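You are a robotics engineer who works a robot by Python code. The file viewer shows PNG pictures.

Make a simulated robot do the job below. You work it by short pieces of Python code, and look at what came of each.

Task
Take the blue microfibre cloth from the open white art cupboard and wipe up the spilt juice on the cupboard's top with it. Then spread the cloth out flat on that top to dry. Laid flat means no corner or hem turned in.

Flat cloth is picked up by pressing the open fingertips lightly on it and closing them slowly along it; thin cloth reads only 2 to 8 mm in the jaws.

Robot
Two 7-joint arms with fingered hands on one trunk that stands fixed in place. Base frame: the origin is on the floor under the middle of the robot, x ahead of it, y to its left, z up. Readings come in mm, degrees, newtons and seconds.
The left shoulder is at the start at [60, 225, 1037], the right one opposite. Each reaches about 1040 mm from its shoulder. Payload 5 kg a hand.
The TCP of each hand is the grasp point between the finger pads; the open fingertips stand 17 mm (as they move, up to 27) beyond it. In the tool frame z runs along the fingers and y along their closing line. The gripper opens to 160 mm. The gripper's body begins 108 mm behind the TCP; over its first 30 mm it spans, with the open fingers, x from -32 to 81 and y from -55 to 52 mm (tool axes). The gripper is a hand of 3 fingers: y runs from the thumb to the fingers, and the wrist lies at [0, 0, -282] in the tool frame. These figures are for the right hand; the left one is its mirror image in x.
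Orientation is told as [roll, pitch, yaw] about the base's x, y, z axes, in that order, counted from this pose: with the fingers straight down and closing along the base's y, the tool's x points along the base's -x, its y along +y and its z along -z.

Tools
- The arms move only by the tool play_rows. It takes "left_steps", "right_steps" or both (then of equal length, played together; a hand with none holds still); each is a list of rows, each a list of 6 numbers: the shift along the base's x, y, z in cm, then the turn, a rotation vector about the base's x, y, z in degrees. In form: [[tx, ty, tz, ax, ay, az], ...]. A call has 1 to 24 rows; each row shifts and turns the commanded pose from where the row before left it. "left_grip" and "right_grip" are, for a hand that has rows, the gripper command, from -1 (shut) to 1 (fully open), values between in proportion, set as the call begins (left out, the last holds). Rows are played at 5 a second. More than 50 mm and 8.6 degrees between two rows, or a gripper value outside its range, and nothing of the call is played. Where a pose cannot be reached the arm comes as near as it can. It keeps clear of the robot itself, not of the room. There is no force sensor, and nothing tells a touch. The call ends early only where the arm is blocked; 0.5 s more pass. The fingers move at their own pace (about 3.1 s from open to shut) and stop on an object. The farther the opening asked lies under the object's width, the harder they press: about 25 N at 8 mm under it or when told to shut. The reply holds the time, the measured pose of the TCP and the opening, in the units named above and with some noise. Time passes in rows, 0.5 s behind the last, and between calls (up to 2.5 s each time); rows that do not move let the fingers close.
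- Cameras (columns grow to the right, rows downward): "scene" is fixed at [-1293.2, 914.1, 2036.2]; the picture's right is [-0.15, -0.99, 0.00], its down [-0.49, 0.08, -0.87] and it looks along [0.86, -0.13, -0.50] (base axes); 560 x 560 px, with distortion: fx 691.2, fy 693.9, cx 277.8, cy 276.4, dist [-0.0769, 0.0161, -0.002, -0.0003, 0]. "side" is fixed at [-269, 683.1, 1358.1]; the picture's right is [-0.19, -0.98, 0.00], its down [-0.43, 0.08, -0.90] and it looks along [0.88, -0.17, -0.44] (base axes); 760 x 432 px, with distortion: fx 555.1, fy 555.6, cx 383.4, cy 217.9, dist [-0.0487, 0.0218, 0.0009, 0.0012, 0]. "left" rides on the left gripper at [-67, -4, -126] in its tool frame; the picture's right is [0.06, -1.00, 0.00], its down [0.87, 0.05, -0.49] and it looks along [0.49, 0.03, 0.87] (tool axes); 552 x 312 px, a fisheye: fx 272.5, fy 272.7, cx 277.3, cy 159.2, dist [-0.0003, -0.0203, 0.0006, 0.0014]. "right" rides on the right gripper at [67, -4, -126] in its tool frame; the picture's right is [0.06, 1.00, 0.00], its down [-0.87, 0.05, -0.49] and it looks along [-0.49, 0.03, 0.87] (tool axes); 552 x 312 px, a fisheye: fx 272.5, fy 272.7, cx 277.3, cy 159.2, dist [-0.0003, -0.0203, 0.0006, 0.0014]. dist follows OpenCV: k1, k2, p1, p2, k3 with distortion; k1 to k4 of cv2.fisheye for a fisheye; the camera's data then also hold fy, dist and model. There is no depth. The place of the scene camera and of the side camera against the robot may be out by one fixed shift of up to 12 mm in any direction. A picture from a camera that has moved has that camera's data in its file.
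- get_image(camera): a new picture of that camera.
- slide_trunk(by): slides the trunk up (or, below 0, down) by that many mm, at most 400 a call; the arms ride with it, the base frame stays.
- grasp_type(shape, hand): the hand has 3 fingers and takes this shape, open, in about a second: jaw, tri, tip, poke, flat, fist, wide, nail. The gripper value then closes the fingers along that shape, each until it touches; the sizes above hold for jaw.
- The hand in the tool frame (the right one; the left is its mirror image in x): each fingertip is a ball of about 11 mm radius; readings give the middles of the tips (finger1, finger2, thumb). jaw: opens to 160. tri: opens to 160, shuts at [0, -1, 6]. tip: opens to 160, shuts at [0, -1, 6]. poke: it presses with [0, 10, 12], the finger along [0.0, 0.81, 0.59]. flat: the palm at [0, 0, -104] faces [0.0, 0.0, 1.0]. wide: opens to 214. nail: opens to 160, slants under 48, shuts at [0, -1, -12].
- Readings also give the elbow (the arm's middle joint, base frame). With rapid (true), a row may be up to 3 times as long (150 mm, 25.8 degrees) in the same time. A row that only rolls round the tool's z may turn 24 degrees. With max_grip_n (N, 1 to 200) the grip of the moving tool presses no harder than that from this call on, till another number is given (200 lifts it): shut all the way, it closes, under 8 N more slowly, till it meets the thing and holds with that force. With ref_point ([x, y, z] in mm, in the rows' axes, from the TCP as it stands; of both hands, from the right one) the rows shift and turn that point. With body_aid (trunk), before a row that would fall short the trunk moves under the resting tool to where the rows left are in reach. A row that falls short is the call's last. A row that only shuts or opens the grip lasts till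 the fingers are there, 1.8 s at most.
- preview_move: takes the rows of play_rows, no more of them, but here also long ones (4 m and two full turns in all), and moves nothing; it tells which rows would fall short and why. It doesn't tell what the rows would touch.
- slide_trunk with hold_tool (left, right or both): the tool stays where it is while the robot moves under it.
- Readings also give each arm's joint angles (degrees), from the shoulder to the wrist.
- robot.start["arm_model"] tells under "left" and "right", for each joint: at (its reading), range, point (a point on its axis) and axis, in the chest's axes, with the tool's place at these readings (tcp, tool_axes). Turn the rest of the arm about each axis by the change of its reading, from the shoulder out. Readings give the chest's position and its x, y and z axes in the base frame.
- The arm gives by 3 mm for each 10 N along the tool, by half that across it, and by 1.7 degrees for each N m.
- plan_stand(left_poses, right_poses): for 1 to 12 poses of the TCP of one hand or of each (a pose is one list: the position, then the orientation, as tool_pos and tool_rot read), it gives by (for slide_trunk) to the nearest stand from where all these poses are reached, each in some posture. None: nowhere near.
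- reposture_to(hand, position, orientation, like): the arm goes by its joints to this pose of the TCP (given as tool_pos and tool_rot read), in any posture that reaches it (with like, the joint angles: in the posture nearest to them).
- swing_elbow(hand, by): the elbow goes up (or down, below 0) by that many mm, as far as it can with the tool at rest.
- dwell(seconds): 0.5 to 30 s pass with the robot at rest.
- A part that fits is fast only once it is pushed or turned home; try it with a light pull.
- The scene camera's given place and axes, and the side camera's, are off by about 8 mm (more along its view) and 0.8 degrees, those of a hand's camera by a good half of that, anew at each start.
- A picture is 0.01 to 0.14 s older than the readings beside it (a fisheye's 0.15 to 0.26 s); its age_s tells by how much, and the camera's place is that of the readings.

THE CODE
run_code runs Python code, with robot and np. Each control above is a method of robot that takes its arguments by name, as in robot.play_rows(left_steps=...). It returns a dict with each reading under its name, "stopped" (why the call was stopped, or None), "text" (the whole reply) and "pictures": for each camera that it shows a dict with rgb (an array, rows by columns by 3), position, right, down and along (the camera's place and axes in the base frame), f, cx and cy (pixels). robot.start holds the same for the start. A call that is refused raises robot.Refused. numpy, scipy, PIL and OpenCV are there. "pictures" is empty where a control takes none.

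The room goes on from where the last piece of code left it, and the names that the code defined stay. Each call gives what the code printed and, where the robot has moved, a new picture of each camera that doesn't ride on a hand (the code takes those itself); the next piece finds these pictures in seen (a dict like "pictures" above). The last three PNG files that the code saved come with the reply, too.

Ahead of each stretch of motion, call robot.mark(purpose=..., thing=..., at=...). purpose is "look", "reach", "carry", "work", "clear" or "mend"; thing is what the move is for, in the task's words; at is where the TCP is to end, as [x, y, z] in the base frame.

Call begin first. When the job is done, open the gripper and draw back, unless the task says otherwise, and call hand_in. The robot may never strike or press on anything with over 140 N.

Request:
begin()

```text
The code runs in /workdir/runs/start0.
time: 0.0
left_tool_pos: [360.8, 391.4, 1049.0]
left_tool_rot: [0.0, 0.0, 0.0]
left_finger_gap: 159.8
left_shape: jaw
left_fingertips: [[-15.5, 90.1, 5.8], [15.0, 91.3, 6.3], [0.1, -92.3, 5.5]]
left_joint angles: [20.7, -11.9, 8.5, 118.9, -42.7, 82.3, 60.3]
left_elbow: [19.2, 340.9, 1417.6]
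right_tool_pos: [592.5, 7.6, 1122.3]
right_tool_rot: [0.1, 0.1, -0.1]
right_finger_gap: 159.7
right_shape: jaw
right_fingertips: [[14.9, 90.2, 6.9], [-14.8, 90.1, 7.3], [0.1, -92.3, 5.1]]
right_joint angles: [-32.1, 38.3, 1.4, 62.1, -53.4, 110.8, -91.2]
right_elbow: [295.3, -187.3, 1363.3]
trunk travel left (down, up): [-425.0, 165.0]
chest position: [0.0, 0.5, 1037.5]
chest axes: [[1.0, 0.0, -0.0001], [0.0, 1.0, -0.0001], [0.0001, 0.0001, 1.0]]
at 0 s; pictures: scene, side
```

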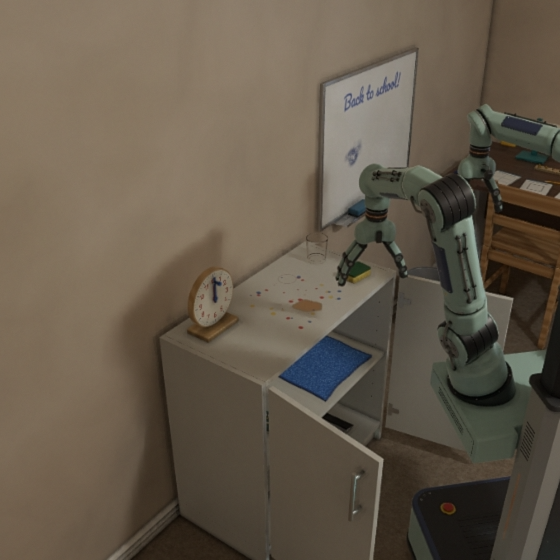

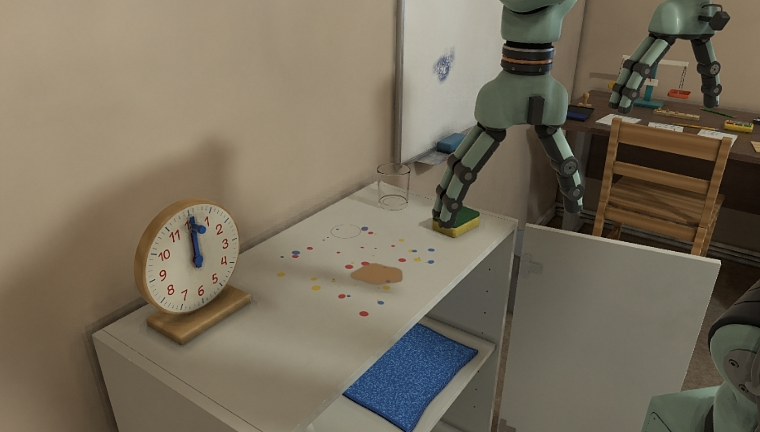

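```python
import numpy as np, cv2, json
from PIL import Image
print({k:v for k,v in robot.start.items() if k not in ('pictures','text')})
P={}
for c in ['scene','side','left','right']:
    r=robot.get_image(camera=c)
    P[c]=r['pictures'][c]
    print(c,{k:v for k,v in P[c].items() if k!='rgb'})
def save(rgb,name,s=1,box=None):
    im=Image.fromarray(rgb)
    if box: im=im.crop(box)
    im=im.resize((int(im.width*s),int(im.height*s)),Image.LANCZOS)
    im.save(name)
save(P['left']['rgb'],'left.png',2)
save(P['right']['rgb'],'right.png',2)
save(P['scene']['rgb'],'scene.png',3,(140,200,480,560))
```

```text
{'stopped': None, 'time': 0.0, 'left_tool_pos': [360.8, 391.4, 1049.0], 'left_tool_rot': [0.0, 0.0, 0.0], 'left_finger_gap': 159.8, 'left_shape': 'jaw', 'left_fingertips': [[-15.5, 90.1, 5.8], [15.0, 91.3, 6.3], [0.1, -92.3, 5.5]], 'left_joint angles': [20.7, -11.9, 8.5, 118.9, -42.7, 82.3, 60.3], 'left_elbow': [19.2, 340.9, 1417.6], 'right_tool_pos': [592.5, 7.6, 1122.3], 'right_tool_rot': [0.1, 0.1, -0.1], 'right_finger_gap': 159.7, 'right_shape': 'jaw', 'right_fingertips': [[14.9, 90.2, 6.9], [-14.8, 90.1, 7.3], [0.1, -92.3, 5.1]], 'right_joint angles': [-32.1, 38.3, 1.4, 62.1, -53.4, 110.8, -91.2], 'right_elbow': [295.3, -187.3, 1363.3], 'trunk travel left (down, up)': [-425.0, 165.0], 'chest position': [0.0, 0.5, 1037.5], 'chest axes': [[1.0, 0.0, -0.0001], [0.0, 1.0, -0.0001], [0.0001, 0.0001, 1.0]], 'arm_model': {'left': {'at': [20.69, -11.91, 8.5, 118.94, -42.7, 82.33, 60.29], 'range': [[-129.0, 129.0], [-84.0, 118.0], [-147.0, 147.0], [2.0, 147.0], [-164.0, 164.0], [-164.0, 164.0], [-172.0, 172.0]], 'point': [[60.0, 166.2, -160.3], [59.9, 224.7, 0.1], [36.7, 256.9, 113.9], [19.7, 342.1, 384.1], [136.4, 367.4, 378.9], [360.2, 391.3, 294.8], [360.2, 391.3, 224.8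]], 'axis': [[-0.0001, 0.3428, 0.9394], [-0.3533, 0.8788, -0.3207], [0.1931, -0.267, -0.9442], [-0.2142, 0.9276, -0.3061], [-0.9314, -0.0995, 0.3502], [-0.4292, 0.752, 0.5002], [-0.0001, -0.0001, 1.0]], 'slides': [False, False, False, False, False, False, False], 'tcp': [360.2, 391.3, 13.1], 'tool_axes': [[-1.0, 0.0, -0.0001], [0.0, 1.0, 0.0001], [0.0001, 0.0001, -1.0]]}, 'right': {'at': [-32.09, 38.27, 1.39, 62.1, -53.41, 110.77, -91.22], 'range': [[-129.0, 129.0], [-84.0, 118.0], [-147.0, 147.0], [2.0, 147.0], [-164.0, 164.0], [-164.0, 164.0], [-172.0, 172.0]], 'point': [[60.0, -166.3, -160.4], [59.9, -224.9, 0.1], [123.2, -220.1, 102.5], [296.1, -184.7, 324.8], [395.2, -130.2, 363.8], [592.6, 6.6, 367.8], [592.6, 6.7, 297.8]], 'axis': [[0.0001, 0.343, -0.9394], [-0.5313, 0.7958, 0.2906], [0.5247, 0.0399, 0.8504], [-0.5473, 0.7809, 0.3011], [0.8218, 0.5696, 0.0165], [0.0183, 0.8663, -0.4993], [0.0002, 0.0011, -1.0]], 'slides': [False, False, False, False, False, False, False], 'tcp': [592.7, 6.9, 86.0], 'tool_axes': [[-1.0, -0.0002, -0.0002], [-0.0002, 1.0, 0.0011], [0.0002, 0.0011, -1.0]]}}}
scene {'position': array([-1293.2,   914.1,  2036.2]), 'right': array([-0.1542, -0.988 ,  0.    ]), 'down': array([-0.4942,  0.0771, -0.8659]), 'along': array([ 0.8556, -0.1335, -0.5002]), 'f': 691.2, 'cx': 277.8, 'cy': 276.4, 'fy': 693.9, 'dist': array([-0.0769,  0.0161, -0.002 , -0.0003,  0.    ]), 'model': 'radial', 'age_s': 0.104}
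side {'position': array([-269. ,  683.1, 1358.1]), 'right': array([-0.1861, -0.9825,  0.    ]), 'down': array([-0.4305,  0.0815, -0.8989]), 'along': array([ 0.8832, -0.1673, -0.4381]), 'f': 555.1, 'cx': 383.4, 'cy': 217.9, 'fy': 555.6, 'dist': array([-0.0487,  0.0218,  0.0009,  0.0012,  0.    ]), 'model': 'radial', 'age_s': 0.074}
left {'position': array([ 426.6,  387.3, 1177.7]), 'right': array([-0.0612, -0.9982,  0.0016]), 'down': array([-0.868 ,  0.054 ,  0.4935]), 'along': array([-0.4927,  0.0288, -0.8697]), 'f': 272.5, 'cx': 277.3, 'cy': 159.2, 'fy': 272.7, 'dist': array([-0.0003, -0.0203,  0.0006,  0.0014]), 'model': 'fisheye', 'age_s': 0.193}
right {'position': array([ 525.8,    1.3, 1247.5]), 'right': array([-6.28e-02,  9.98e-01,  8.00e-04]), 'down': array([0.8693, 0.0543, 0.4914]), 'along': array([ 0.4903,  0.0315, -0.8709]), 'f': 272.5, 'cx': 277.3, 'cy': 159.2, 'fy': 272.7, 'dist': array([-0.0003, -0.0203,  0.0006,  0.0014]), 'model': 'fisheye', 'age_s': 0.175}
at 0 s; pictures: left.png, right.png, scene.png
```

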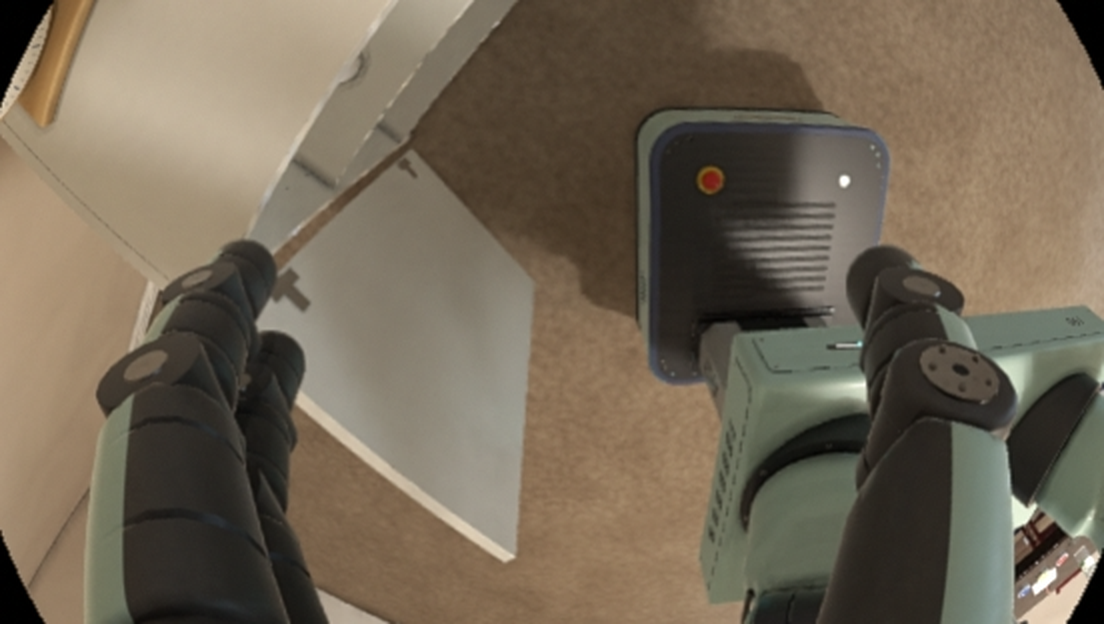

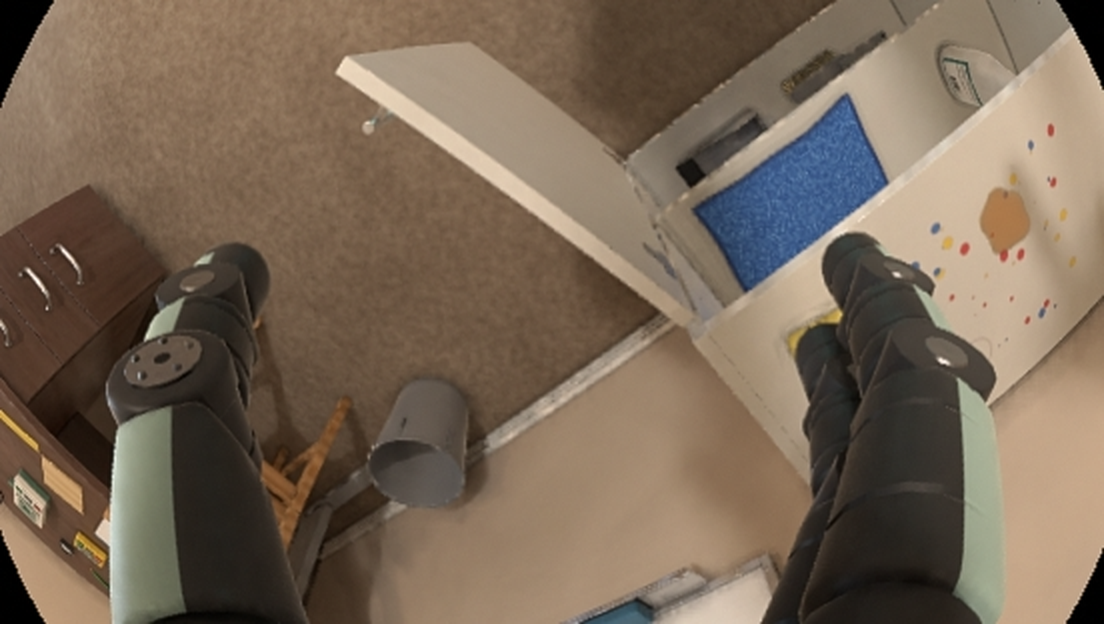

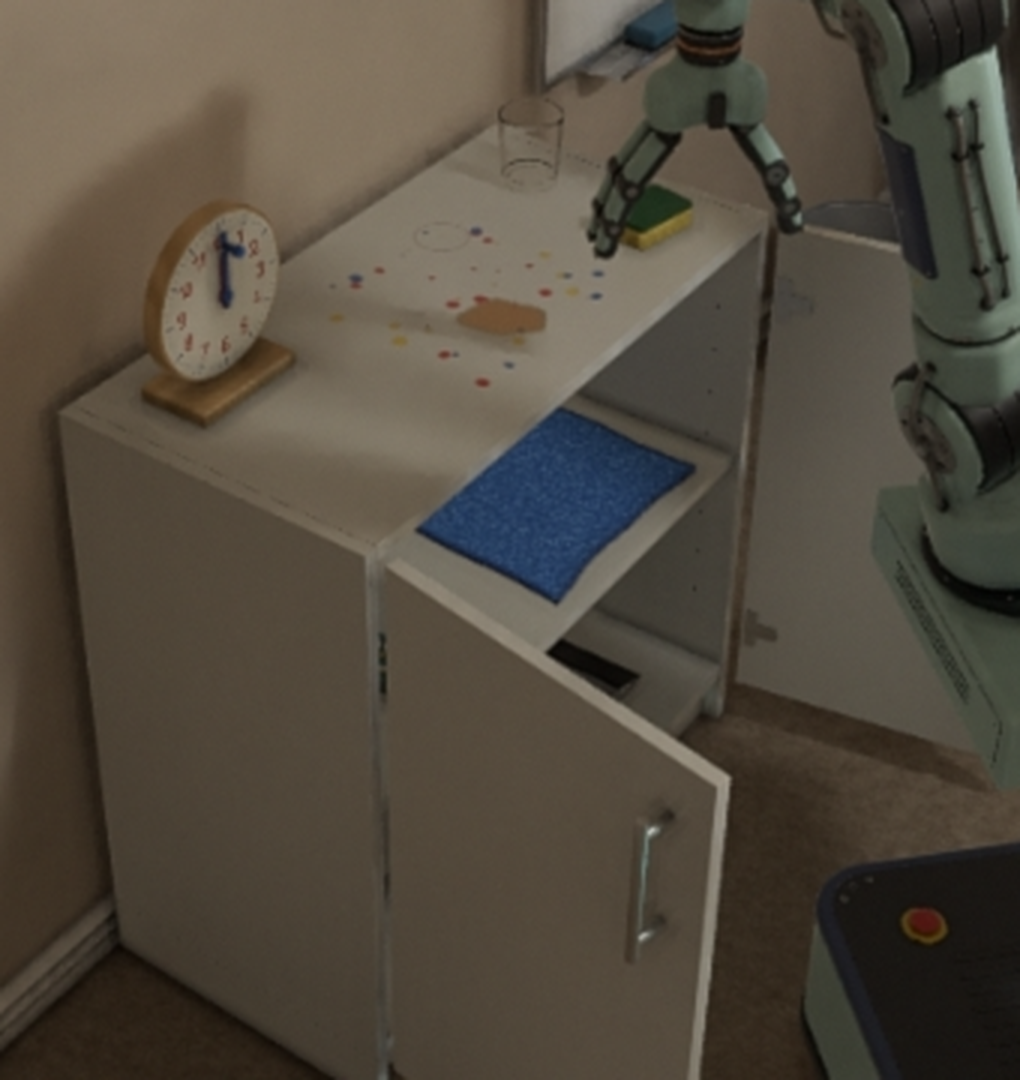

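```python
def Kof(c): return np.array([[c['f'],0,c['cx']],[0,c.get('fy',c['f']),c['cy']],[0,0,1.]])
def Rof(c): return np.array([c['right'],c['down'],c['along']],float)
def ray(c,uv):
    p=np.array(uv,float).reshape(1,1,2)
    if c['model']=='fisheye':
        x=(uv[0]-c['cx'])/c['f']; y=(uv[1]-c['cy'])/c['fy']
        td=np.hypot(x,y); k=c['dist']; t=td
        for i in range(30):
            t=t-(t*(1+k[0]*t**2+k[1]*t**4+k[2]*t**6+k[3]*t**8)-td)/(1+3*k[0]*t**2+5*k[1]*t**4+7*k[2]*t**6+9*k[3]*t**8)
        d=np.array([np.sin(t)*x/max(td,1e-9),np.sin(t)*y/max(td,1e-9),np.cos(t)])
    else:
        n=cv2.undistortPoints(p,Kof(c),np.array(c['dist'],float)).ravel()
        d=np.array([n[0],n[1],1.])
    d=Rof(c).T@d
    return np.array(c['position'],float),d/np.linalg.norm(d)
def proj(c,X):
    X=np.atleast_2d(np.array(X,float))
    Y=(X-c['position'])@Rof(c).T
    if c['model']=='fisheye':
        r=np.hypot(Y[:,0],Y[:,1]); t=np.arctan2(r,Y[:,2]);k=c['dist']
        td=t*(1+k[0]*t**2+k[1]*t**4+k[2]*t**6+k[3]*t**8)
        return np.stack([c['cx']+c['f']*td*Y[:,0]/r,c['cy']+c['fy']*td*Y[:,1]/r],1)
    return cv2.projectPoints(Y,np.zeros(3),np.zeros(3),Kof(c),np.array(c['dist'],float))[0].reshape(-1,2)
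def onz(c,uv,z):
    o,d=ray(c,uv); return o+d*(z-o[2])/d[2]
def tri(obs):
    A=np.zeros((3,3));b=np.zeros(3);rs=[]
    for c,uv in obs:
        o,d=ray(c,uv);M=np.eye(3)-np.outer(d,d);A+=M;b+=M@o;rs.append((o,M))
    X=np.linalg.solve(A,b)
    return X,[round(float(np.linalg.norm(M@(X-o))),1) for o,M in rs]
from PIL import ImageDraw
def grid(rgb,name,box,s,step=20):
    im=Image.fromarray(rgb).crop(box).resize(((box[2]-box[0])*s,(box[3]-box[1])*s),Image.BICUBIC)
    d=ImageDraw.Draw(im)
    for x in range((box[0]//step+1)*step,box[2],step):
        X=(x+.5-box[0])*s; d.line([(X,0),(X,8)],fill=(255,255,0)); d.text((X+2,8),str(x),fill=(255,255,0))
        for y in range((box[1]//step+1)*step,box[3],step):
            Y=(y+.5-box[1])*s; d.ellipse([X-1,Y-1,X+1,Y+1],fill=(0,255,255))
    for y in range((box[1]//step+1)*step,box[3],step):
        Y=(y+.5-box[1])*s; d.line([(0,Y),(8,Y)],fill=(255,255,0)); d.text((10,Y-5),str(y),fill=(255,255,0))
    im.save(name)
np.set_printoptions(precision=1,suppress=True)
grid(P['scene']['rgb'],'a.png',(230,220,420,420),6)
grid(P['side']['rgb'],'b.png',(250,150,550,432),4)
grid(P['right']['rgb'],'c.png',(300,0,552,200),5)
```

```text
at 0 s; pictures: a.png, b.png, c.png
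```

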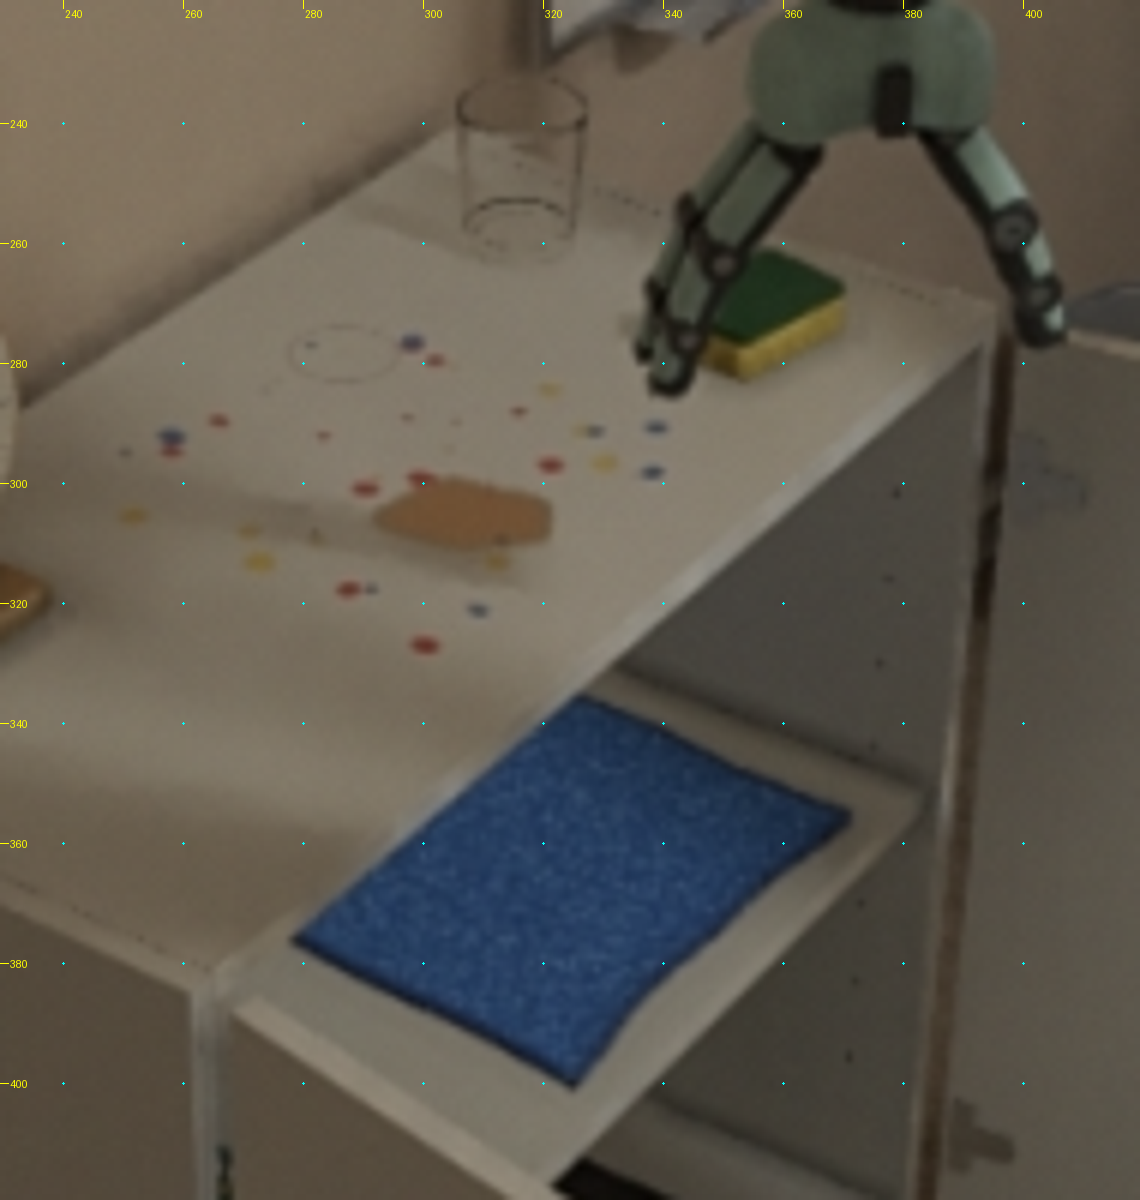

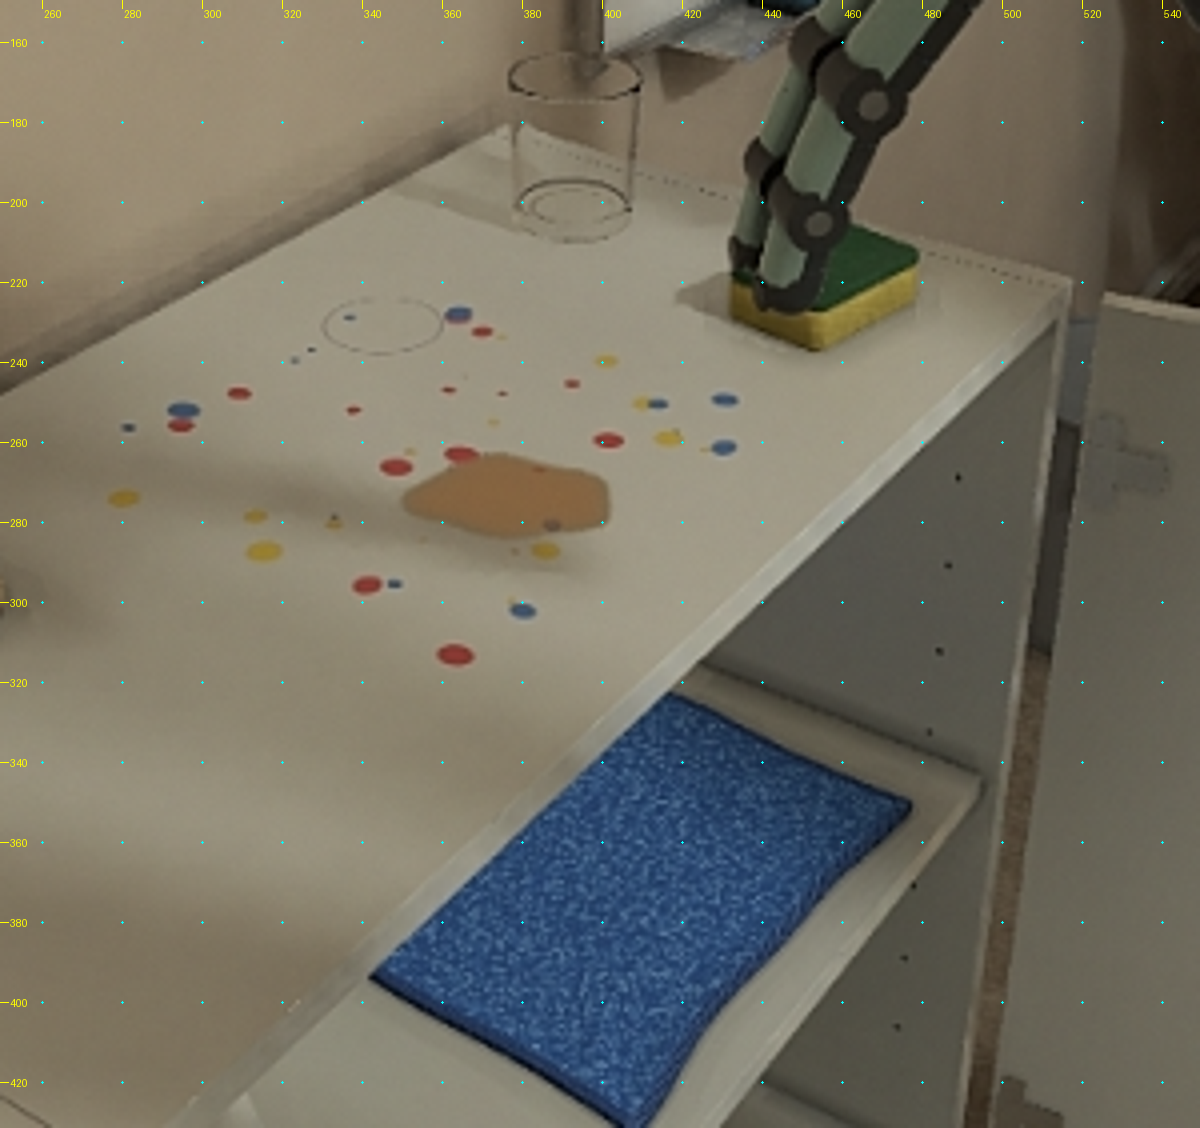

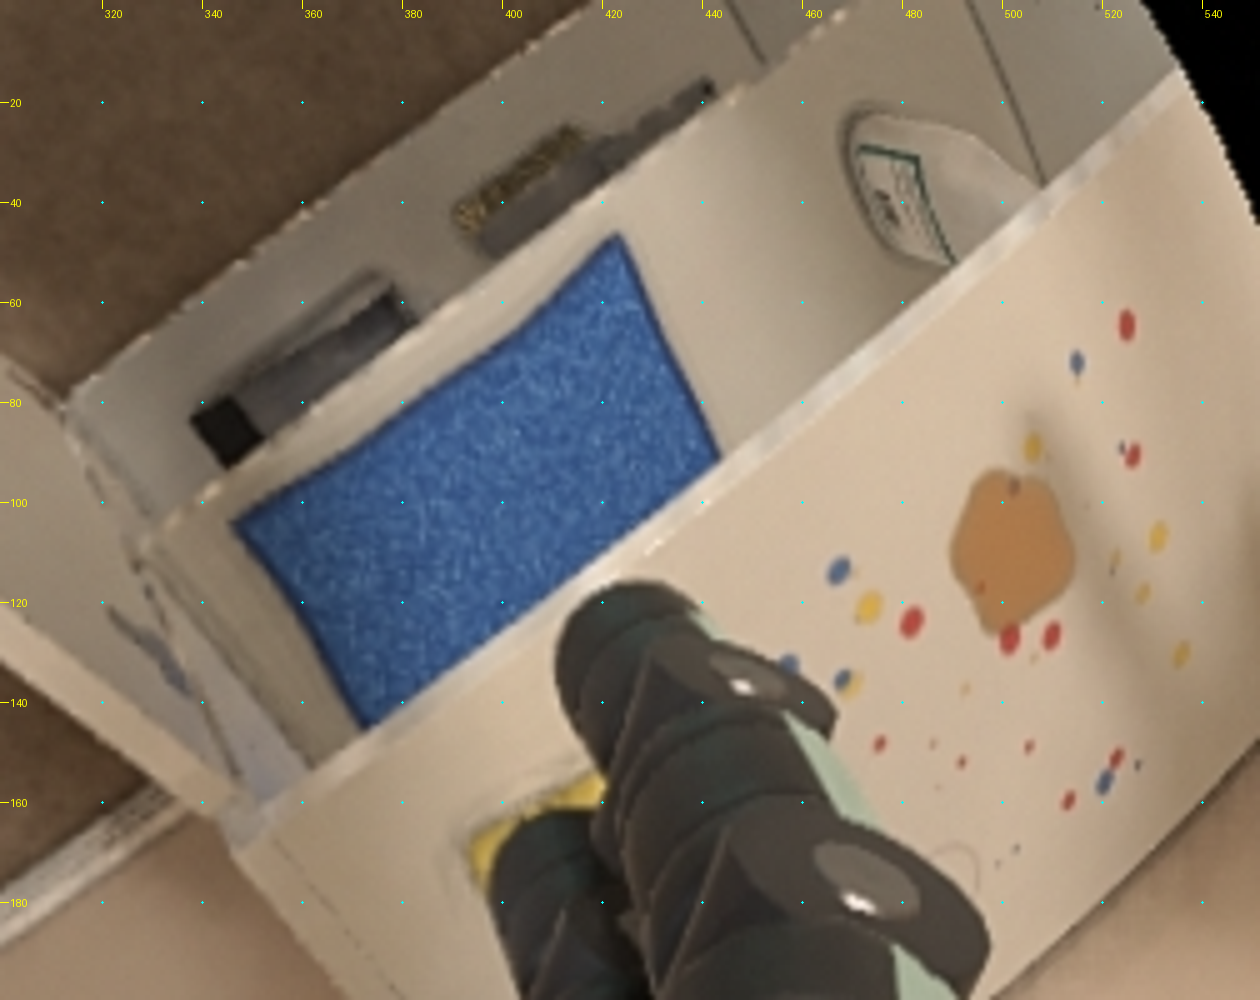

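```python
def sc(x,y): return (230+x/6-.5,220+y/6-.5)
def sd(x,y): return (250+x/4-.5,150+y/4-.5)
def rt(x,y): return (300+x/5-.5,0+y/5-.5)
pts={
'red1':(sc(425,645),sd(455,655),rt(1127,325)),
'blue1':(sc(478,610),sd(523,610),rt(1077,362)),
'red2':(sc(348,590),sd(367,585),rt(1133,456)),
'yel1':(sc(259,562),sd(264,551),rt(1158,537)),
'red3':(sc(366,488),sd(396,467),rt(1052,635)),
'red4':(sc(551,465),sd(608,440),rt(911,622)),
'blue2':(sc(652,472),sd(723,447),rt(839,570)),
'blue3':(sc(172,437),sd(183,410),rt(1104,782)),
'red5':(sc(219,421),sd(239,393),rt(1069,800)),
'yel2':(sc(133,516),sd(123,498),rt(1182,655)),
'clothFR':(sc(852,817),sd(912,804),rt(232,523)),
'clothFL':(sc(575,1088),None,rt(618,232)),
'topFR':(sc(997,305),sd(1071,282),rt(232,850)),
'shelfFR':(sc(925,795),sd(980,775),rt(152,537)),
}
for k,v in pts.items():
    obs=[(P[c],u) for c,u in zip(['scene','side','right'],v) if u is not None]
    print(k,*tri(obs), tri([obs[0],obs[-1]])[0], tri(obs[-2:])[0])
grid(P['scene']['rgb'],'a.png',(140,240,420,560),4)
grid(P['side']['rgb'],'b.png',(70,150,760,432),2)
grid(P['left']['rgb'],'c.png',(0,0,300,312),4)
```

```text
red1 [498.  566.7 798.2] [4.6, 6.2, 2.0] [496.9 562.6 798.6] [498.8 570.3 796.9]
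blue1 [525.4 532.4 798.3] [4.3, 6.0, 2.3] [524.2 528.4 798.8] [526.3 535.7 796.8]
red2 [557.6 597.6 797.5] [4.2, 5.9, 2.2] [556.3 593.8 797.5] [558.7 600.8 796.4]
yel1 [592.3 640.9 797.9] [4.0, 6.0, 2.5] [591.  637.2 797.4] [593.5 644.  796.9]
red3 [656.1 571.1 798.1] [4.4, 6.2, 2.6] [654.5 566.8 798.7] [657.7 574.8 796.2]
red4 [664.2 463.3 797.5] [4.7, 6.4, 2.6] [662.  458.9 799. ] [665.7 467.  795.3]
blue2 [647.3 408.5 797.6] [4.8, 6.4, 2.5] [644.9 404.2 799.5] [648.7 412.1 795.2]
blue3 [730.6 671.  797.4] [4.2, 6.6, 3.0] [728.9 667.  796.8] [732.6 674.6 796.1]
red5 [743.1 641.8 797.8] [4.1, 6.3, 2.8] [741.5 638.  797.4] [745.1 645.3 796.5]
yel2 [649.6 703.4 798.1] [4.1, 6.1, 2.4] [648.4 699.7 797.4] [651.2 706.8 797.2]
clothFR [769.2 235.  447.3] [7.2, 10.7, 4.3] [763.9 230.  451.8] [772.1 238.7 443. ]
clothFL [538.3 460.5 448.2] [1.7, 1.7] [538.3 460.5 448.2] [538.3 460.5 448.2]
topFR [800.1 158.2 794.5] [6.8, 7.6, 4.1] [792.7 154.5 802. ] [803.2 161.1 788.7]
shelfFR [782.4 184.  450.5] [8.3, 11.9, 4.4] [776.3 178.9 454.6] [785.3 187.9 447.4]
at 0 s; pictures: a.png, b.png, c.png
```

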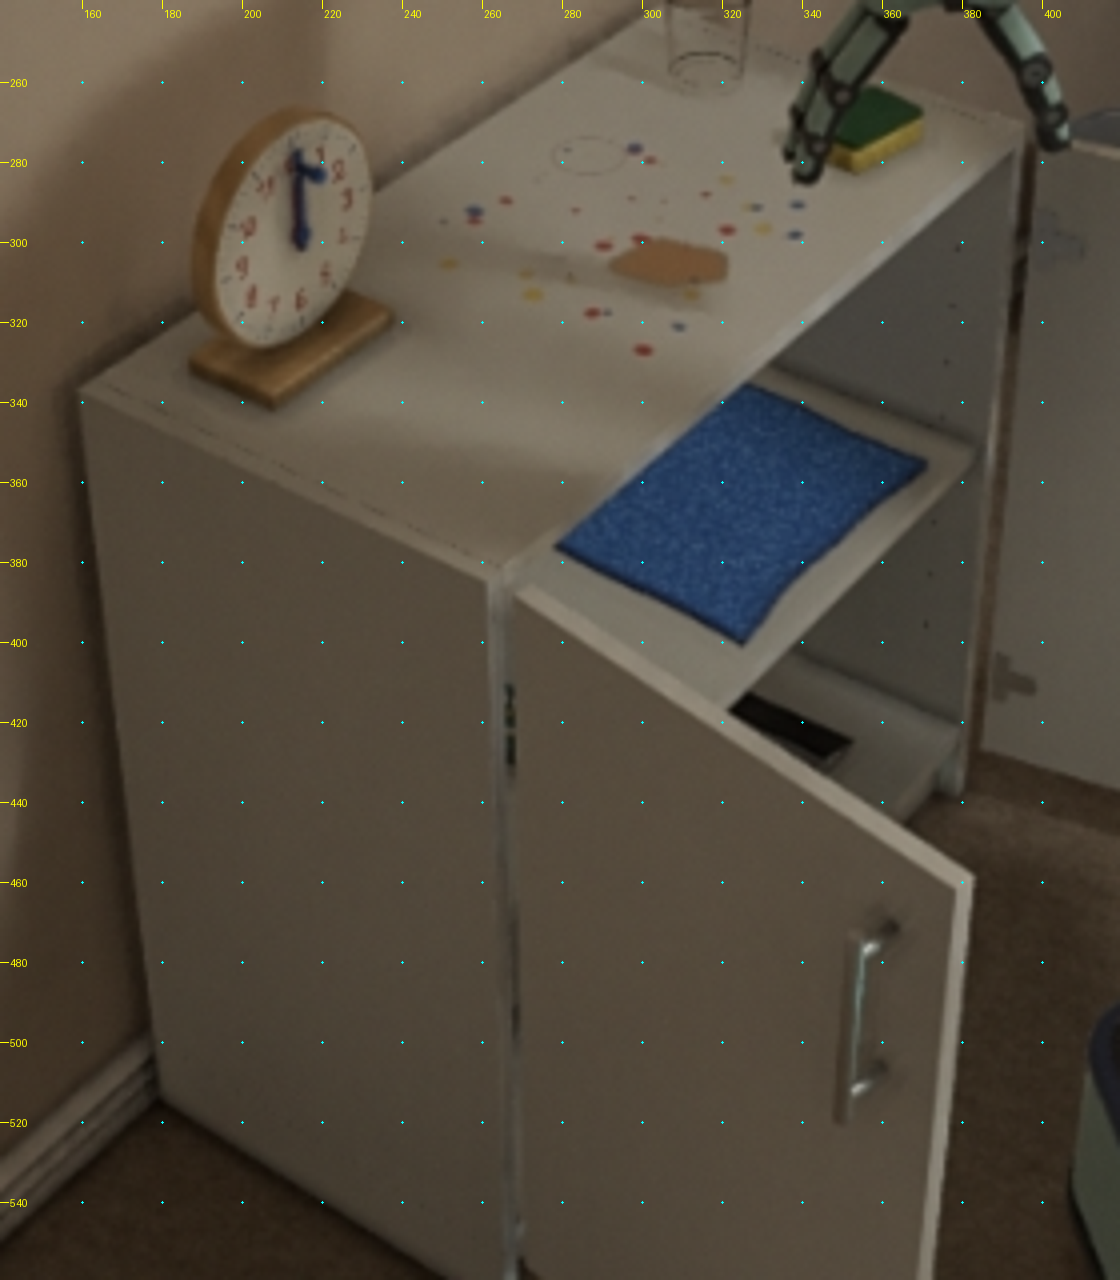

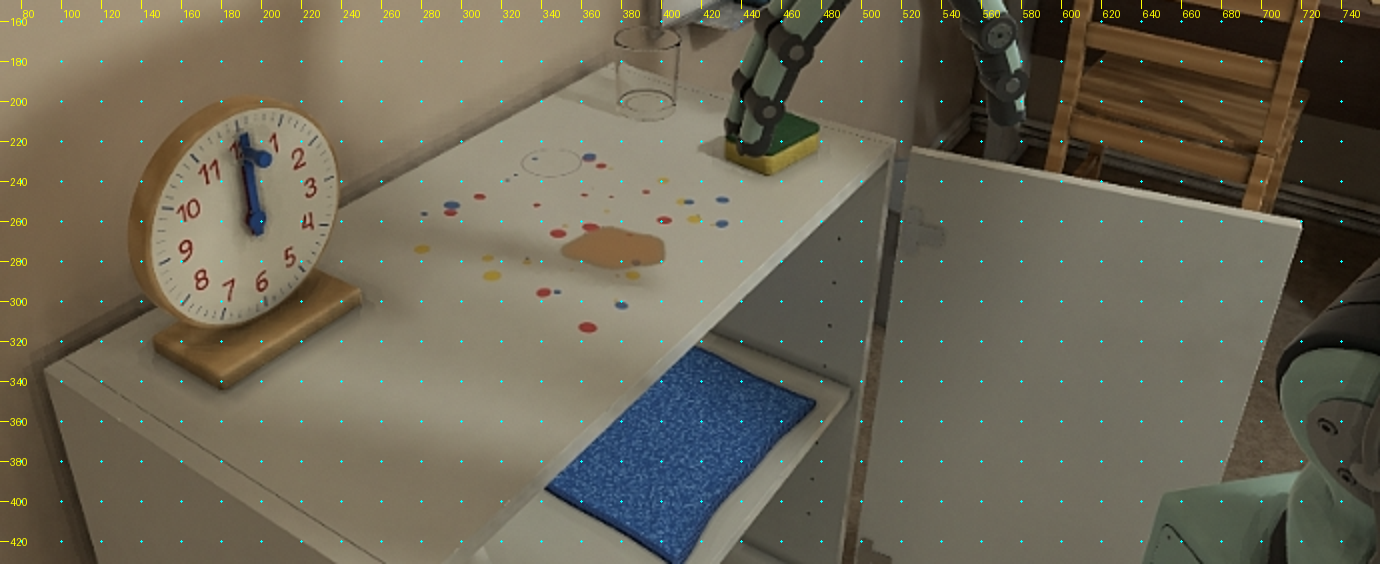

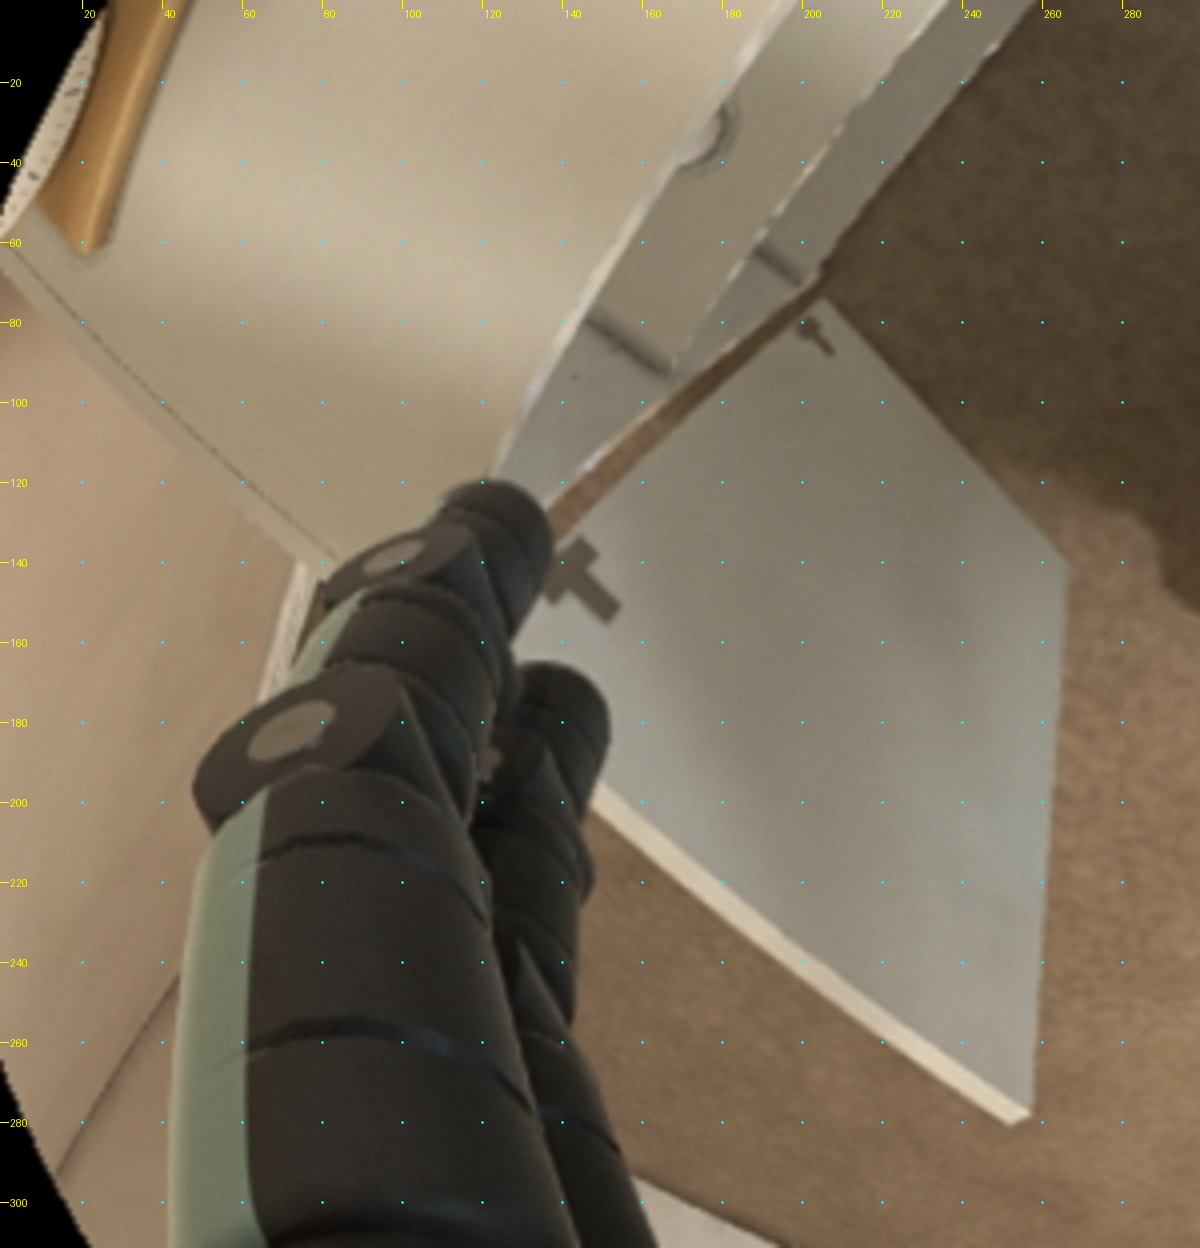

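```python
from scipy.spatial.transform import Rotation as Rot
R0=np.diag([-1.,1,-1])
def Rtool(rpy): return Rot.from_euler('xyz',rpy,degrees=True).as_matrix()@R0
S=robot.start
def tips(S,h):
    R=Rtool(S[h+'_tool_rot']);return np.array(S[h+'_tool_pos'])+np.array(S[h+'_fingertips'])@R.T
def overlay(c,X,name,box,s,rad=None,lines=None):
    im=Image.fromarray(c['rgb']).crop(box).resize(((box[2]-box[0])*s,(box[3]-box[1])*s),Image.BICUBIC)
    d=ImageDraw.Draw(im)
    X=np.atleast_2d(np.array(X,float))
    for x,(u,v) in zip(X,proj(c,X)):
        U=(u+.5-box[0])*s;V=(v+.5-box[1])*s
        r=2 if rad is None else rad/np.linalg.norm(x-c['position'])*c['f']*s
        d.ellipse([U-r,V-r,U+r,V+r],outline=(255,0,0))
    for L in (lines or []):
        L=np.array(L,float)
        Q=np.concatenate([np.linspace(L[i],L[i+1],20) for i in range(len(L)-1)])
        d.line([((u+.5-box[0])*s,(v+.5-box[1])*s) for u,v in proj(c,Q)],fill=(0,255,0))
    if name: im.save(name)
    return im
T=np.vstack([tips(S,'left'),tips(S,'right')])
overlay(P['scene'],T,'a.png',(320,170,520,300),6,11)
overlay(P['side'],T,'b.png',(410,60,740,250),4,11)
a=overlay(P['left'],T[:3],None,(50,90,502,220),3,11);b=overlay(P['right'],T[3:],None,(50,90,502,220),3,11)
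im=Image.new('RGB',(a.width,a.height*2));im.paste(a,(0,0));im.paste(b,(0,a.height));im.save('c.png')
```

```text
at 0 s; pictures: a.png, b.png, c.png
```

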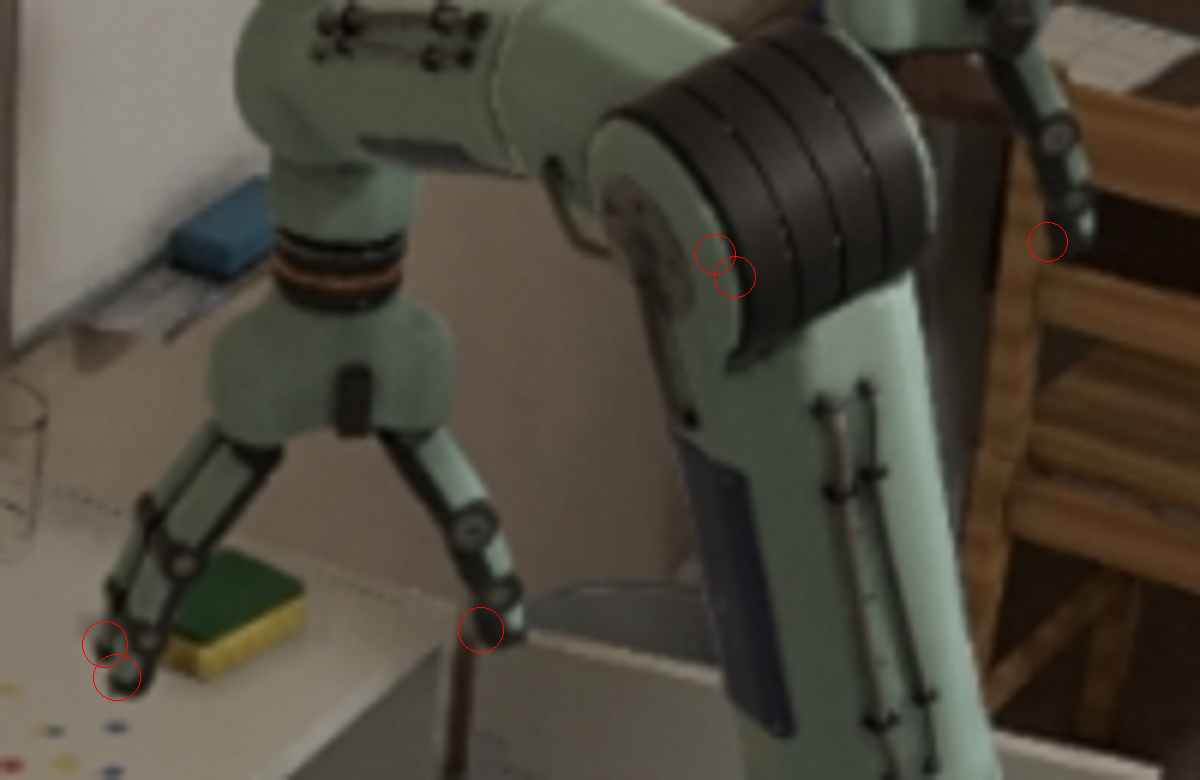

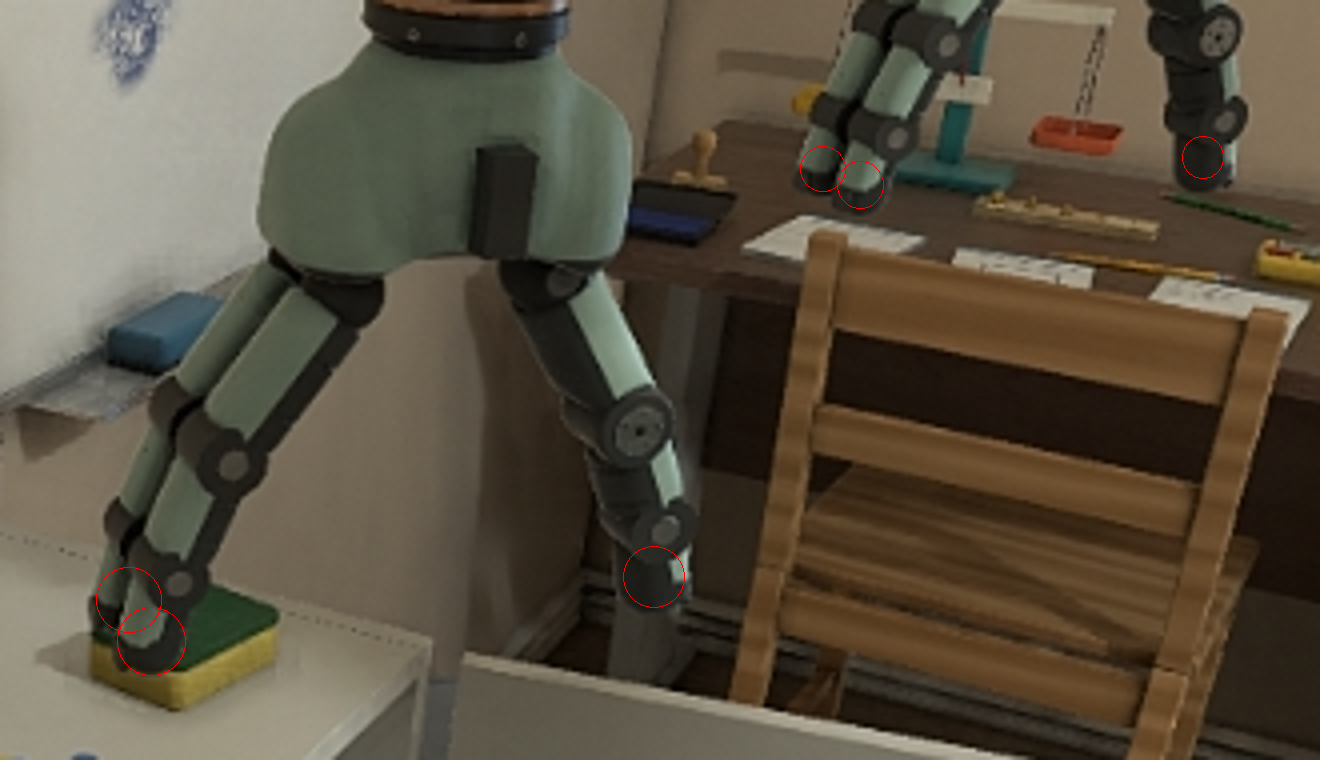

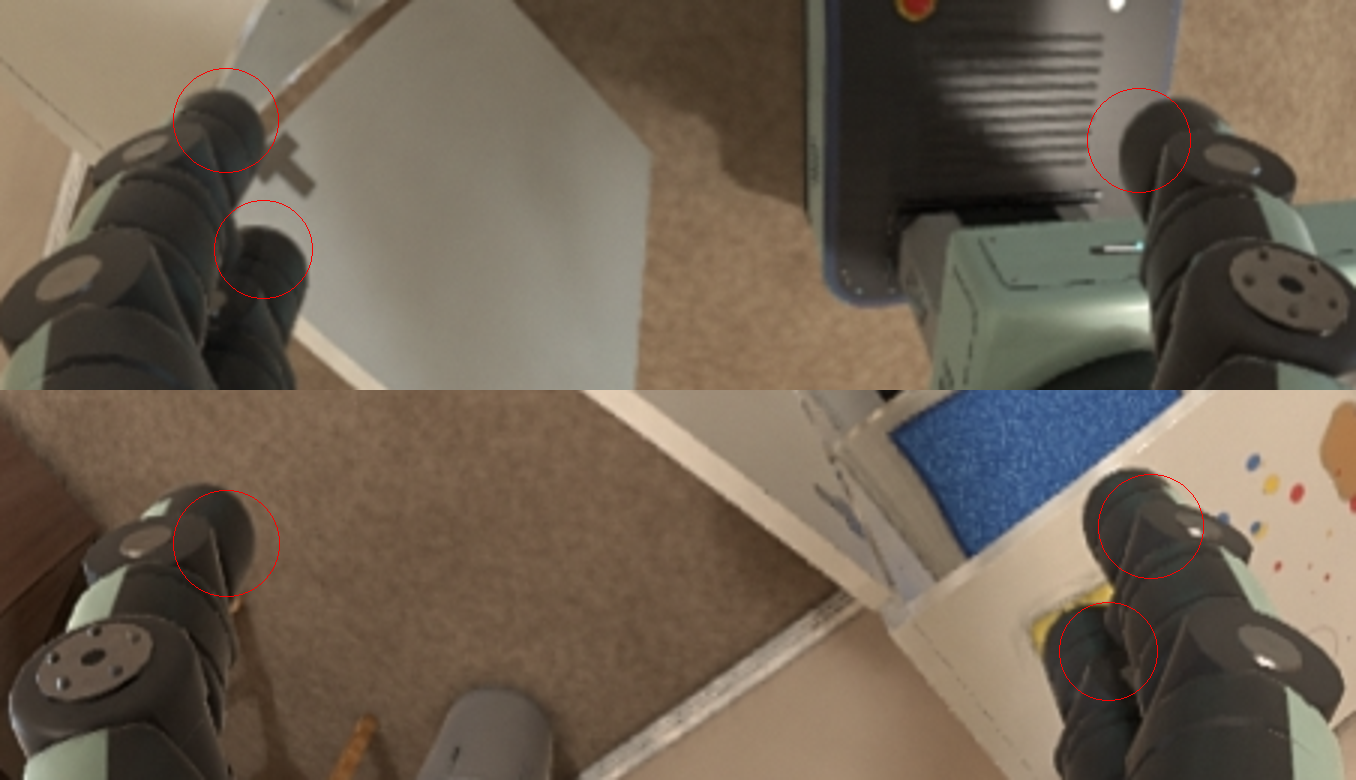

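```python
from scipy.optimize import least_squares
def bx(b,s): return lambda x,y:(b[0]+x/s-.5,b[1]+y/s-.5)
sc2=bx((140,240),4); sd2=bx((70,150),2); lf=bx((0,0),4)
sc3=bx((320,170),6); sd3=bx((410,60),4); h3=bx((50,90),3)
# views: name -> (camera name, picture)
V={'scene':('scene',P['scene']),'side':('side',P['side']),'r0':('right',P['right']),'l0':('left',P['left'])}
OBS={}
for k,v in pts.items():
    OBS[k]=[(c,u,0.5 if k[:3] in('red','blu','yel') else 1.2) for c,u in zip(['scene','side','r0'],v) if u is not None]
OBS['doorL_tip_in']=[('scene',sc2(973,875),1),('l0',lf(1030,1112),1)]
OBS['doorL_tip_out']=[('scene',sc2(957,889),1),('l0',lf(1010,1126),1)]
OBS['clockFLtop']=[('scene',sc2(273,392),1.5),('side',sd2(222,374),1.5),('l0',lf(92,252),1.5)]
OBS['doorR_tip_in']=[('side',sd2(1301,226),1),('r0',(346/2,55/2),1.2),('scene',(512,299),1.5)]
KN=[('scene',T[0],sc3(110,640),1),('scene',T[1],sc3(128,675),1),('scene',T[2],sc3(495,623),1),('scene',T[5],sc3(1068,235),1),
('side',T[0],sd3(122,600),1),('side',T[1],sd3(151,641),1),('side',T[2],sd3(656,578),1),('side',T[3],sd3(860,188),1),('side',T[4],sd3(820,172),1),('side',T[5],sd3(1203,165),1),
('l0',T[0],h3(222,134),2.5),('l0',T[1],h3(262,270),2.5),('l0',T[2],h3(1168,148),2.5),
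('r0',T[3],h3(1131,126),2.5),('r0',T[4],h3(1090,260),2.5),('r0',T[5],h3(205,143),2.5)]
CN=['scene','side','left','right']
def adj(c,p):
    R=Rof(c); c=dict(c)
    c['position']=np.array(c['position'])+R.T@p[:3]
    R2=Rot.from_rotvec(np.radians(p[3:])).as_matrix()@R
    c['right'],c['down'],c['along']=R2
    return c
def BA(flat=('red','blu','yel')):
    global CAL,X3
    keys=list(OBS)
    x0=np.concatenate([np.zeros(24)]+[tri([(V[c][1],u) for c,u,s in OBS[k]])[0] for k in keys]+[[798]])
    def res(x):
        cams={n:adj(pic,x[6*CN.index(cn):6*CN.index(cn)+6]) for n,(cn,pic) in V.items()}
        r=[]
        for i in range(4):
            r+=list(x[6*i:6*i+3]/(8 if i<2 else 3.5))+list(x[6*i+3:6*i+6]/(0.55 if i<2 else .35))
        for j,k in enumerate(keys):
            X=x[24+3*j:27+3*j]
            for c,u,s in OBS[k]: r+=list((proj(cams[c],X)[0]-u)/s)
            if k[:3] in flat: r.append((X[2]-x[-1])/.3)
        for c,X,u,s in KN: r+=list((proj(cams[c],X)[0]-u)/s)
        return np.array(r)
    o=least_squares(res,x0,loss='soft_l1',x_scale='jac')
    CAL={n:o.x[6*i:6*i+6] for i,n in enumerate(CN)}
    X3={k:o.x[24+3*j:27+3*j] for j,k in enumerate(keys)}
    cov=np.linalg.inv(o.jac.T@o.jac)
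    print('rms',np.sqrt(np.mean(o.fun**2)),'ztop',o.x[-1],np.sqrt(cov[-1,-1]))
    for n in CN: print(n,np.round(CAL[n],2).tolist())
    for j,k in enumerate(keys): print(k,X3[k],np.sqrt(np.diag(cov)[24+3*j:27+3*j]))
BA()
C={n:adj(P[n],CAL[n]) for n in CN}
ZT=X3['red1'][2]
for k,(c,u) in {'FL':('scene',sc2(500,580)),'BL':('scene',sc2(78,388)),'BLs':('side',sd2(44,369)),'BRs':('side',sd(510,122)),'FRs':('side',sd(1071,282)),'Fmid':('side',sd(200,1100))}.items(): print(k,onz(C[c],u,ZT))
```

```text
rms 0.3568985413899489 ztop 797.1423186479743 2.251235310659267
scene [4.62, 1.31, 9.42, -0.02, 0.27, -0.28]
side [-2.13, -1.5, 0.29, 0.21, -0.23, 0.48]
left [-2.0, -2.5, 5.16, -0.11, 0.23, -0.15]
right [4.83, 0.99, 0.75, 0.25, -0.06, 0.13]
red1 [498.8 569.3 797.2] [3.  1.9 2.3]
blue1 [526.3 535.  797.2] [3.  1.8 2.3]
red2 [557.8 600.  797.1] [3.2 2.1 2.3]
yel1 [592.6 643.2 797.1] [3.3 2.3 2.3]
red3 [656.4 573.9 797.1] [3.3 2.2 2.3]
red4 [664.2 466.4 797.1] [3.1 1.9 2.3]
blue2 [647.5 411.7 797.1] [2.9 1.7 2.2]
blue3 [730.1 673.5 797.1] [3.8 2.6 2.3]
red5 [743.  644.4 797.1] [3.8 2.6 2.3]
yel2 [649.9 705.7 797.1] [3.6 2.6 2.3]
clothFR [770.5 238.4 446.6] [6.2 3.2 6.6]
clothFL [542.4 468.4 445.4] [5.6 4.  6.8]
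topFR [800.  162.4 793.5] [4.4 2.3 3.9]
shelfFR [783.9 187.7 450.4] [6.4 3.3 6.9]
doorL_tip_in [-96.7 470.8 794.4] [4.3 2.8 3.8]
doorL_tip_out [-108.3  484.1  796.2] [4.3 2.9 3.8]
clockFLtop [461.7 861.9 815.1] [4.  3.7 3.9]
doorR_tip_in [ 542.5 -167.   796.2] [2.6 2.8 3.4]
FL [232.7 720.1 797.2]
BL [ 517.7 1013.   797.2]
BLs [ 516.8 1011.3  797.2]
BRs [1081.6  441.5  797.2]
FRs [792.2 166.6 797.2]
Fmid [271.  689.7 797.2]
at 0 s; pictures: none, as the robot has not moved
```

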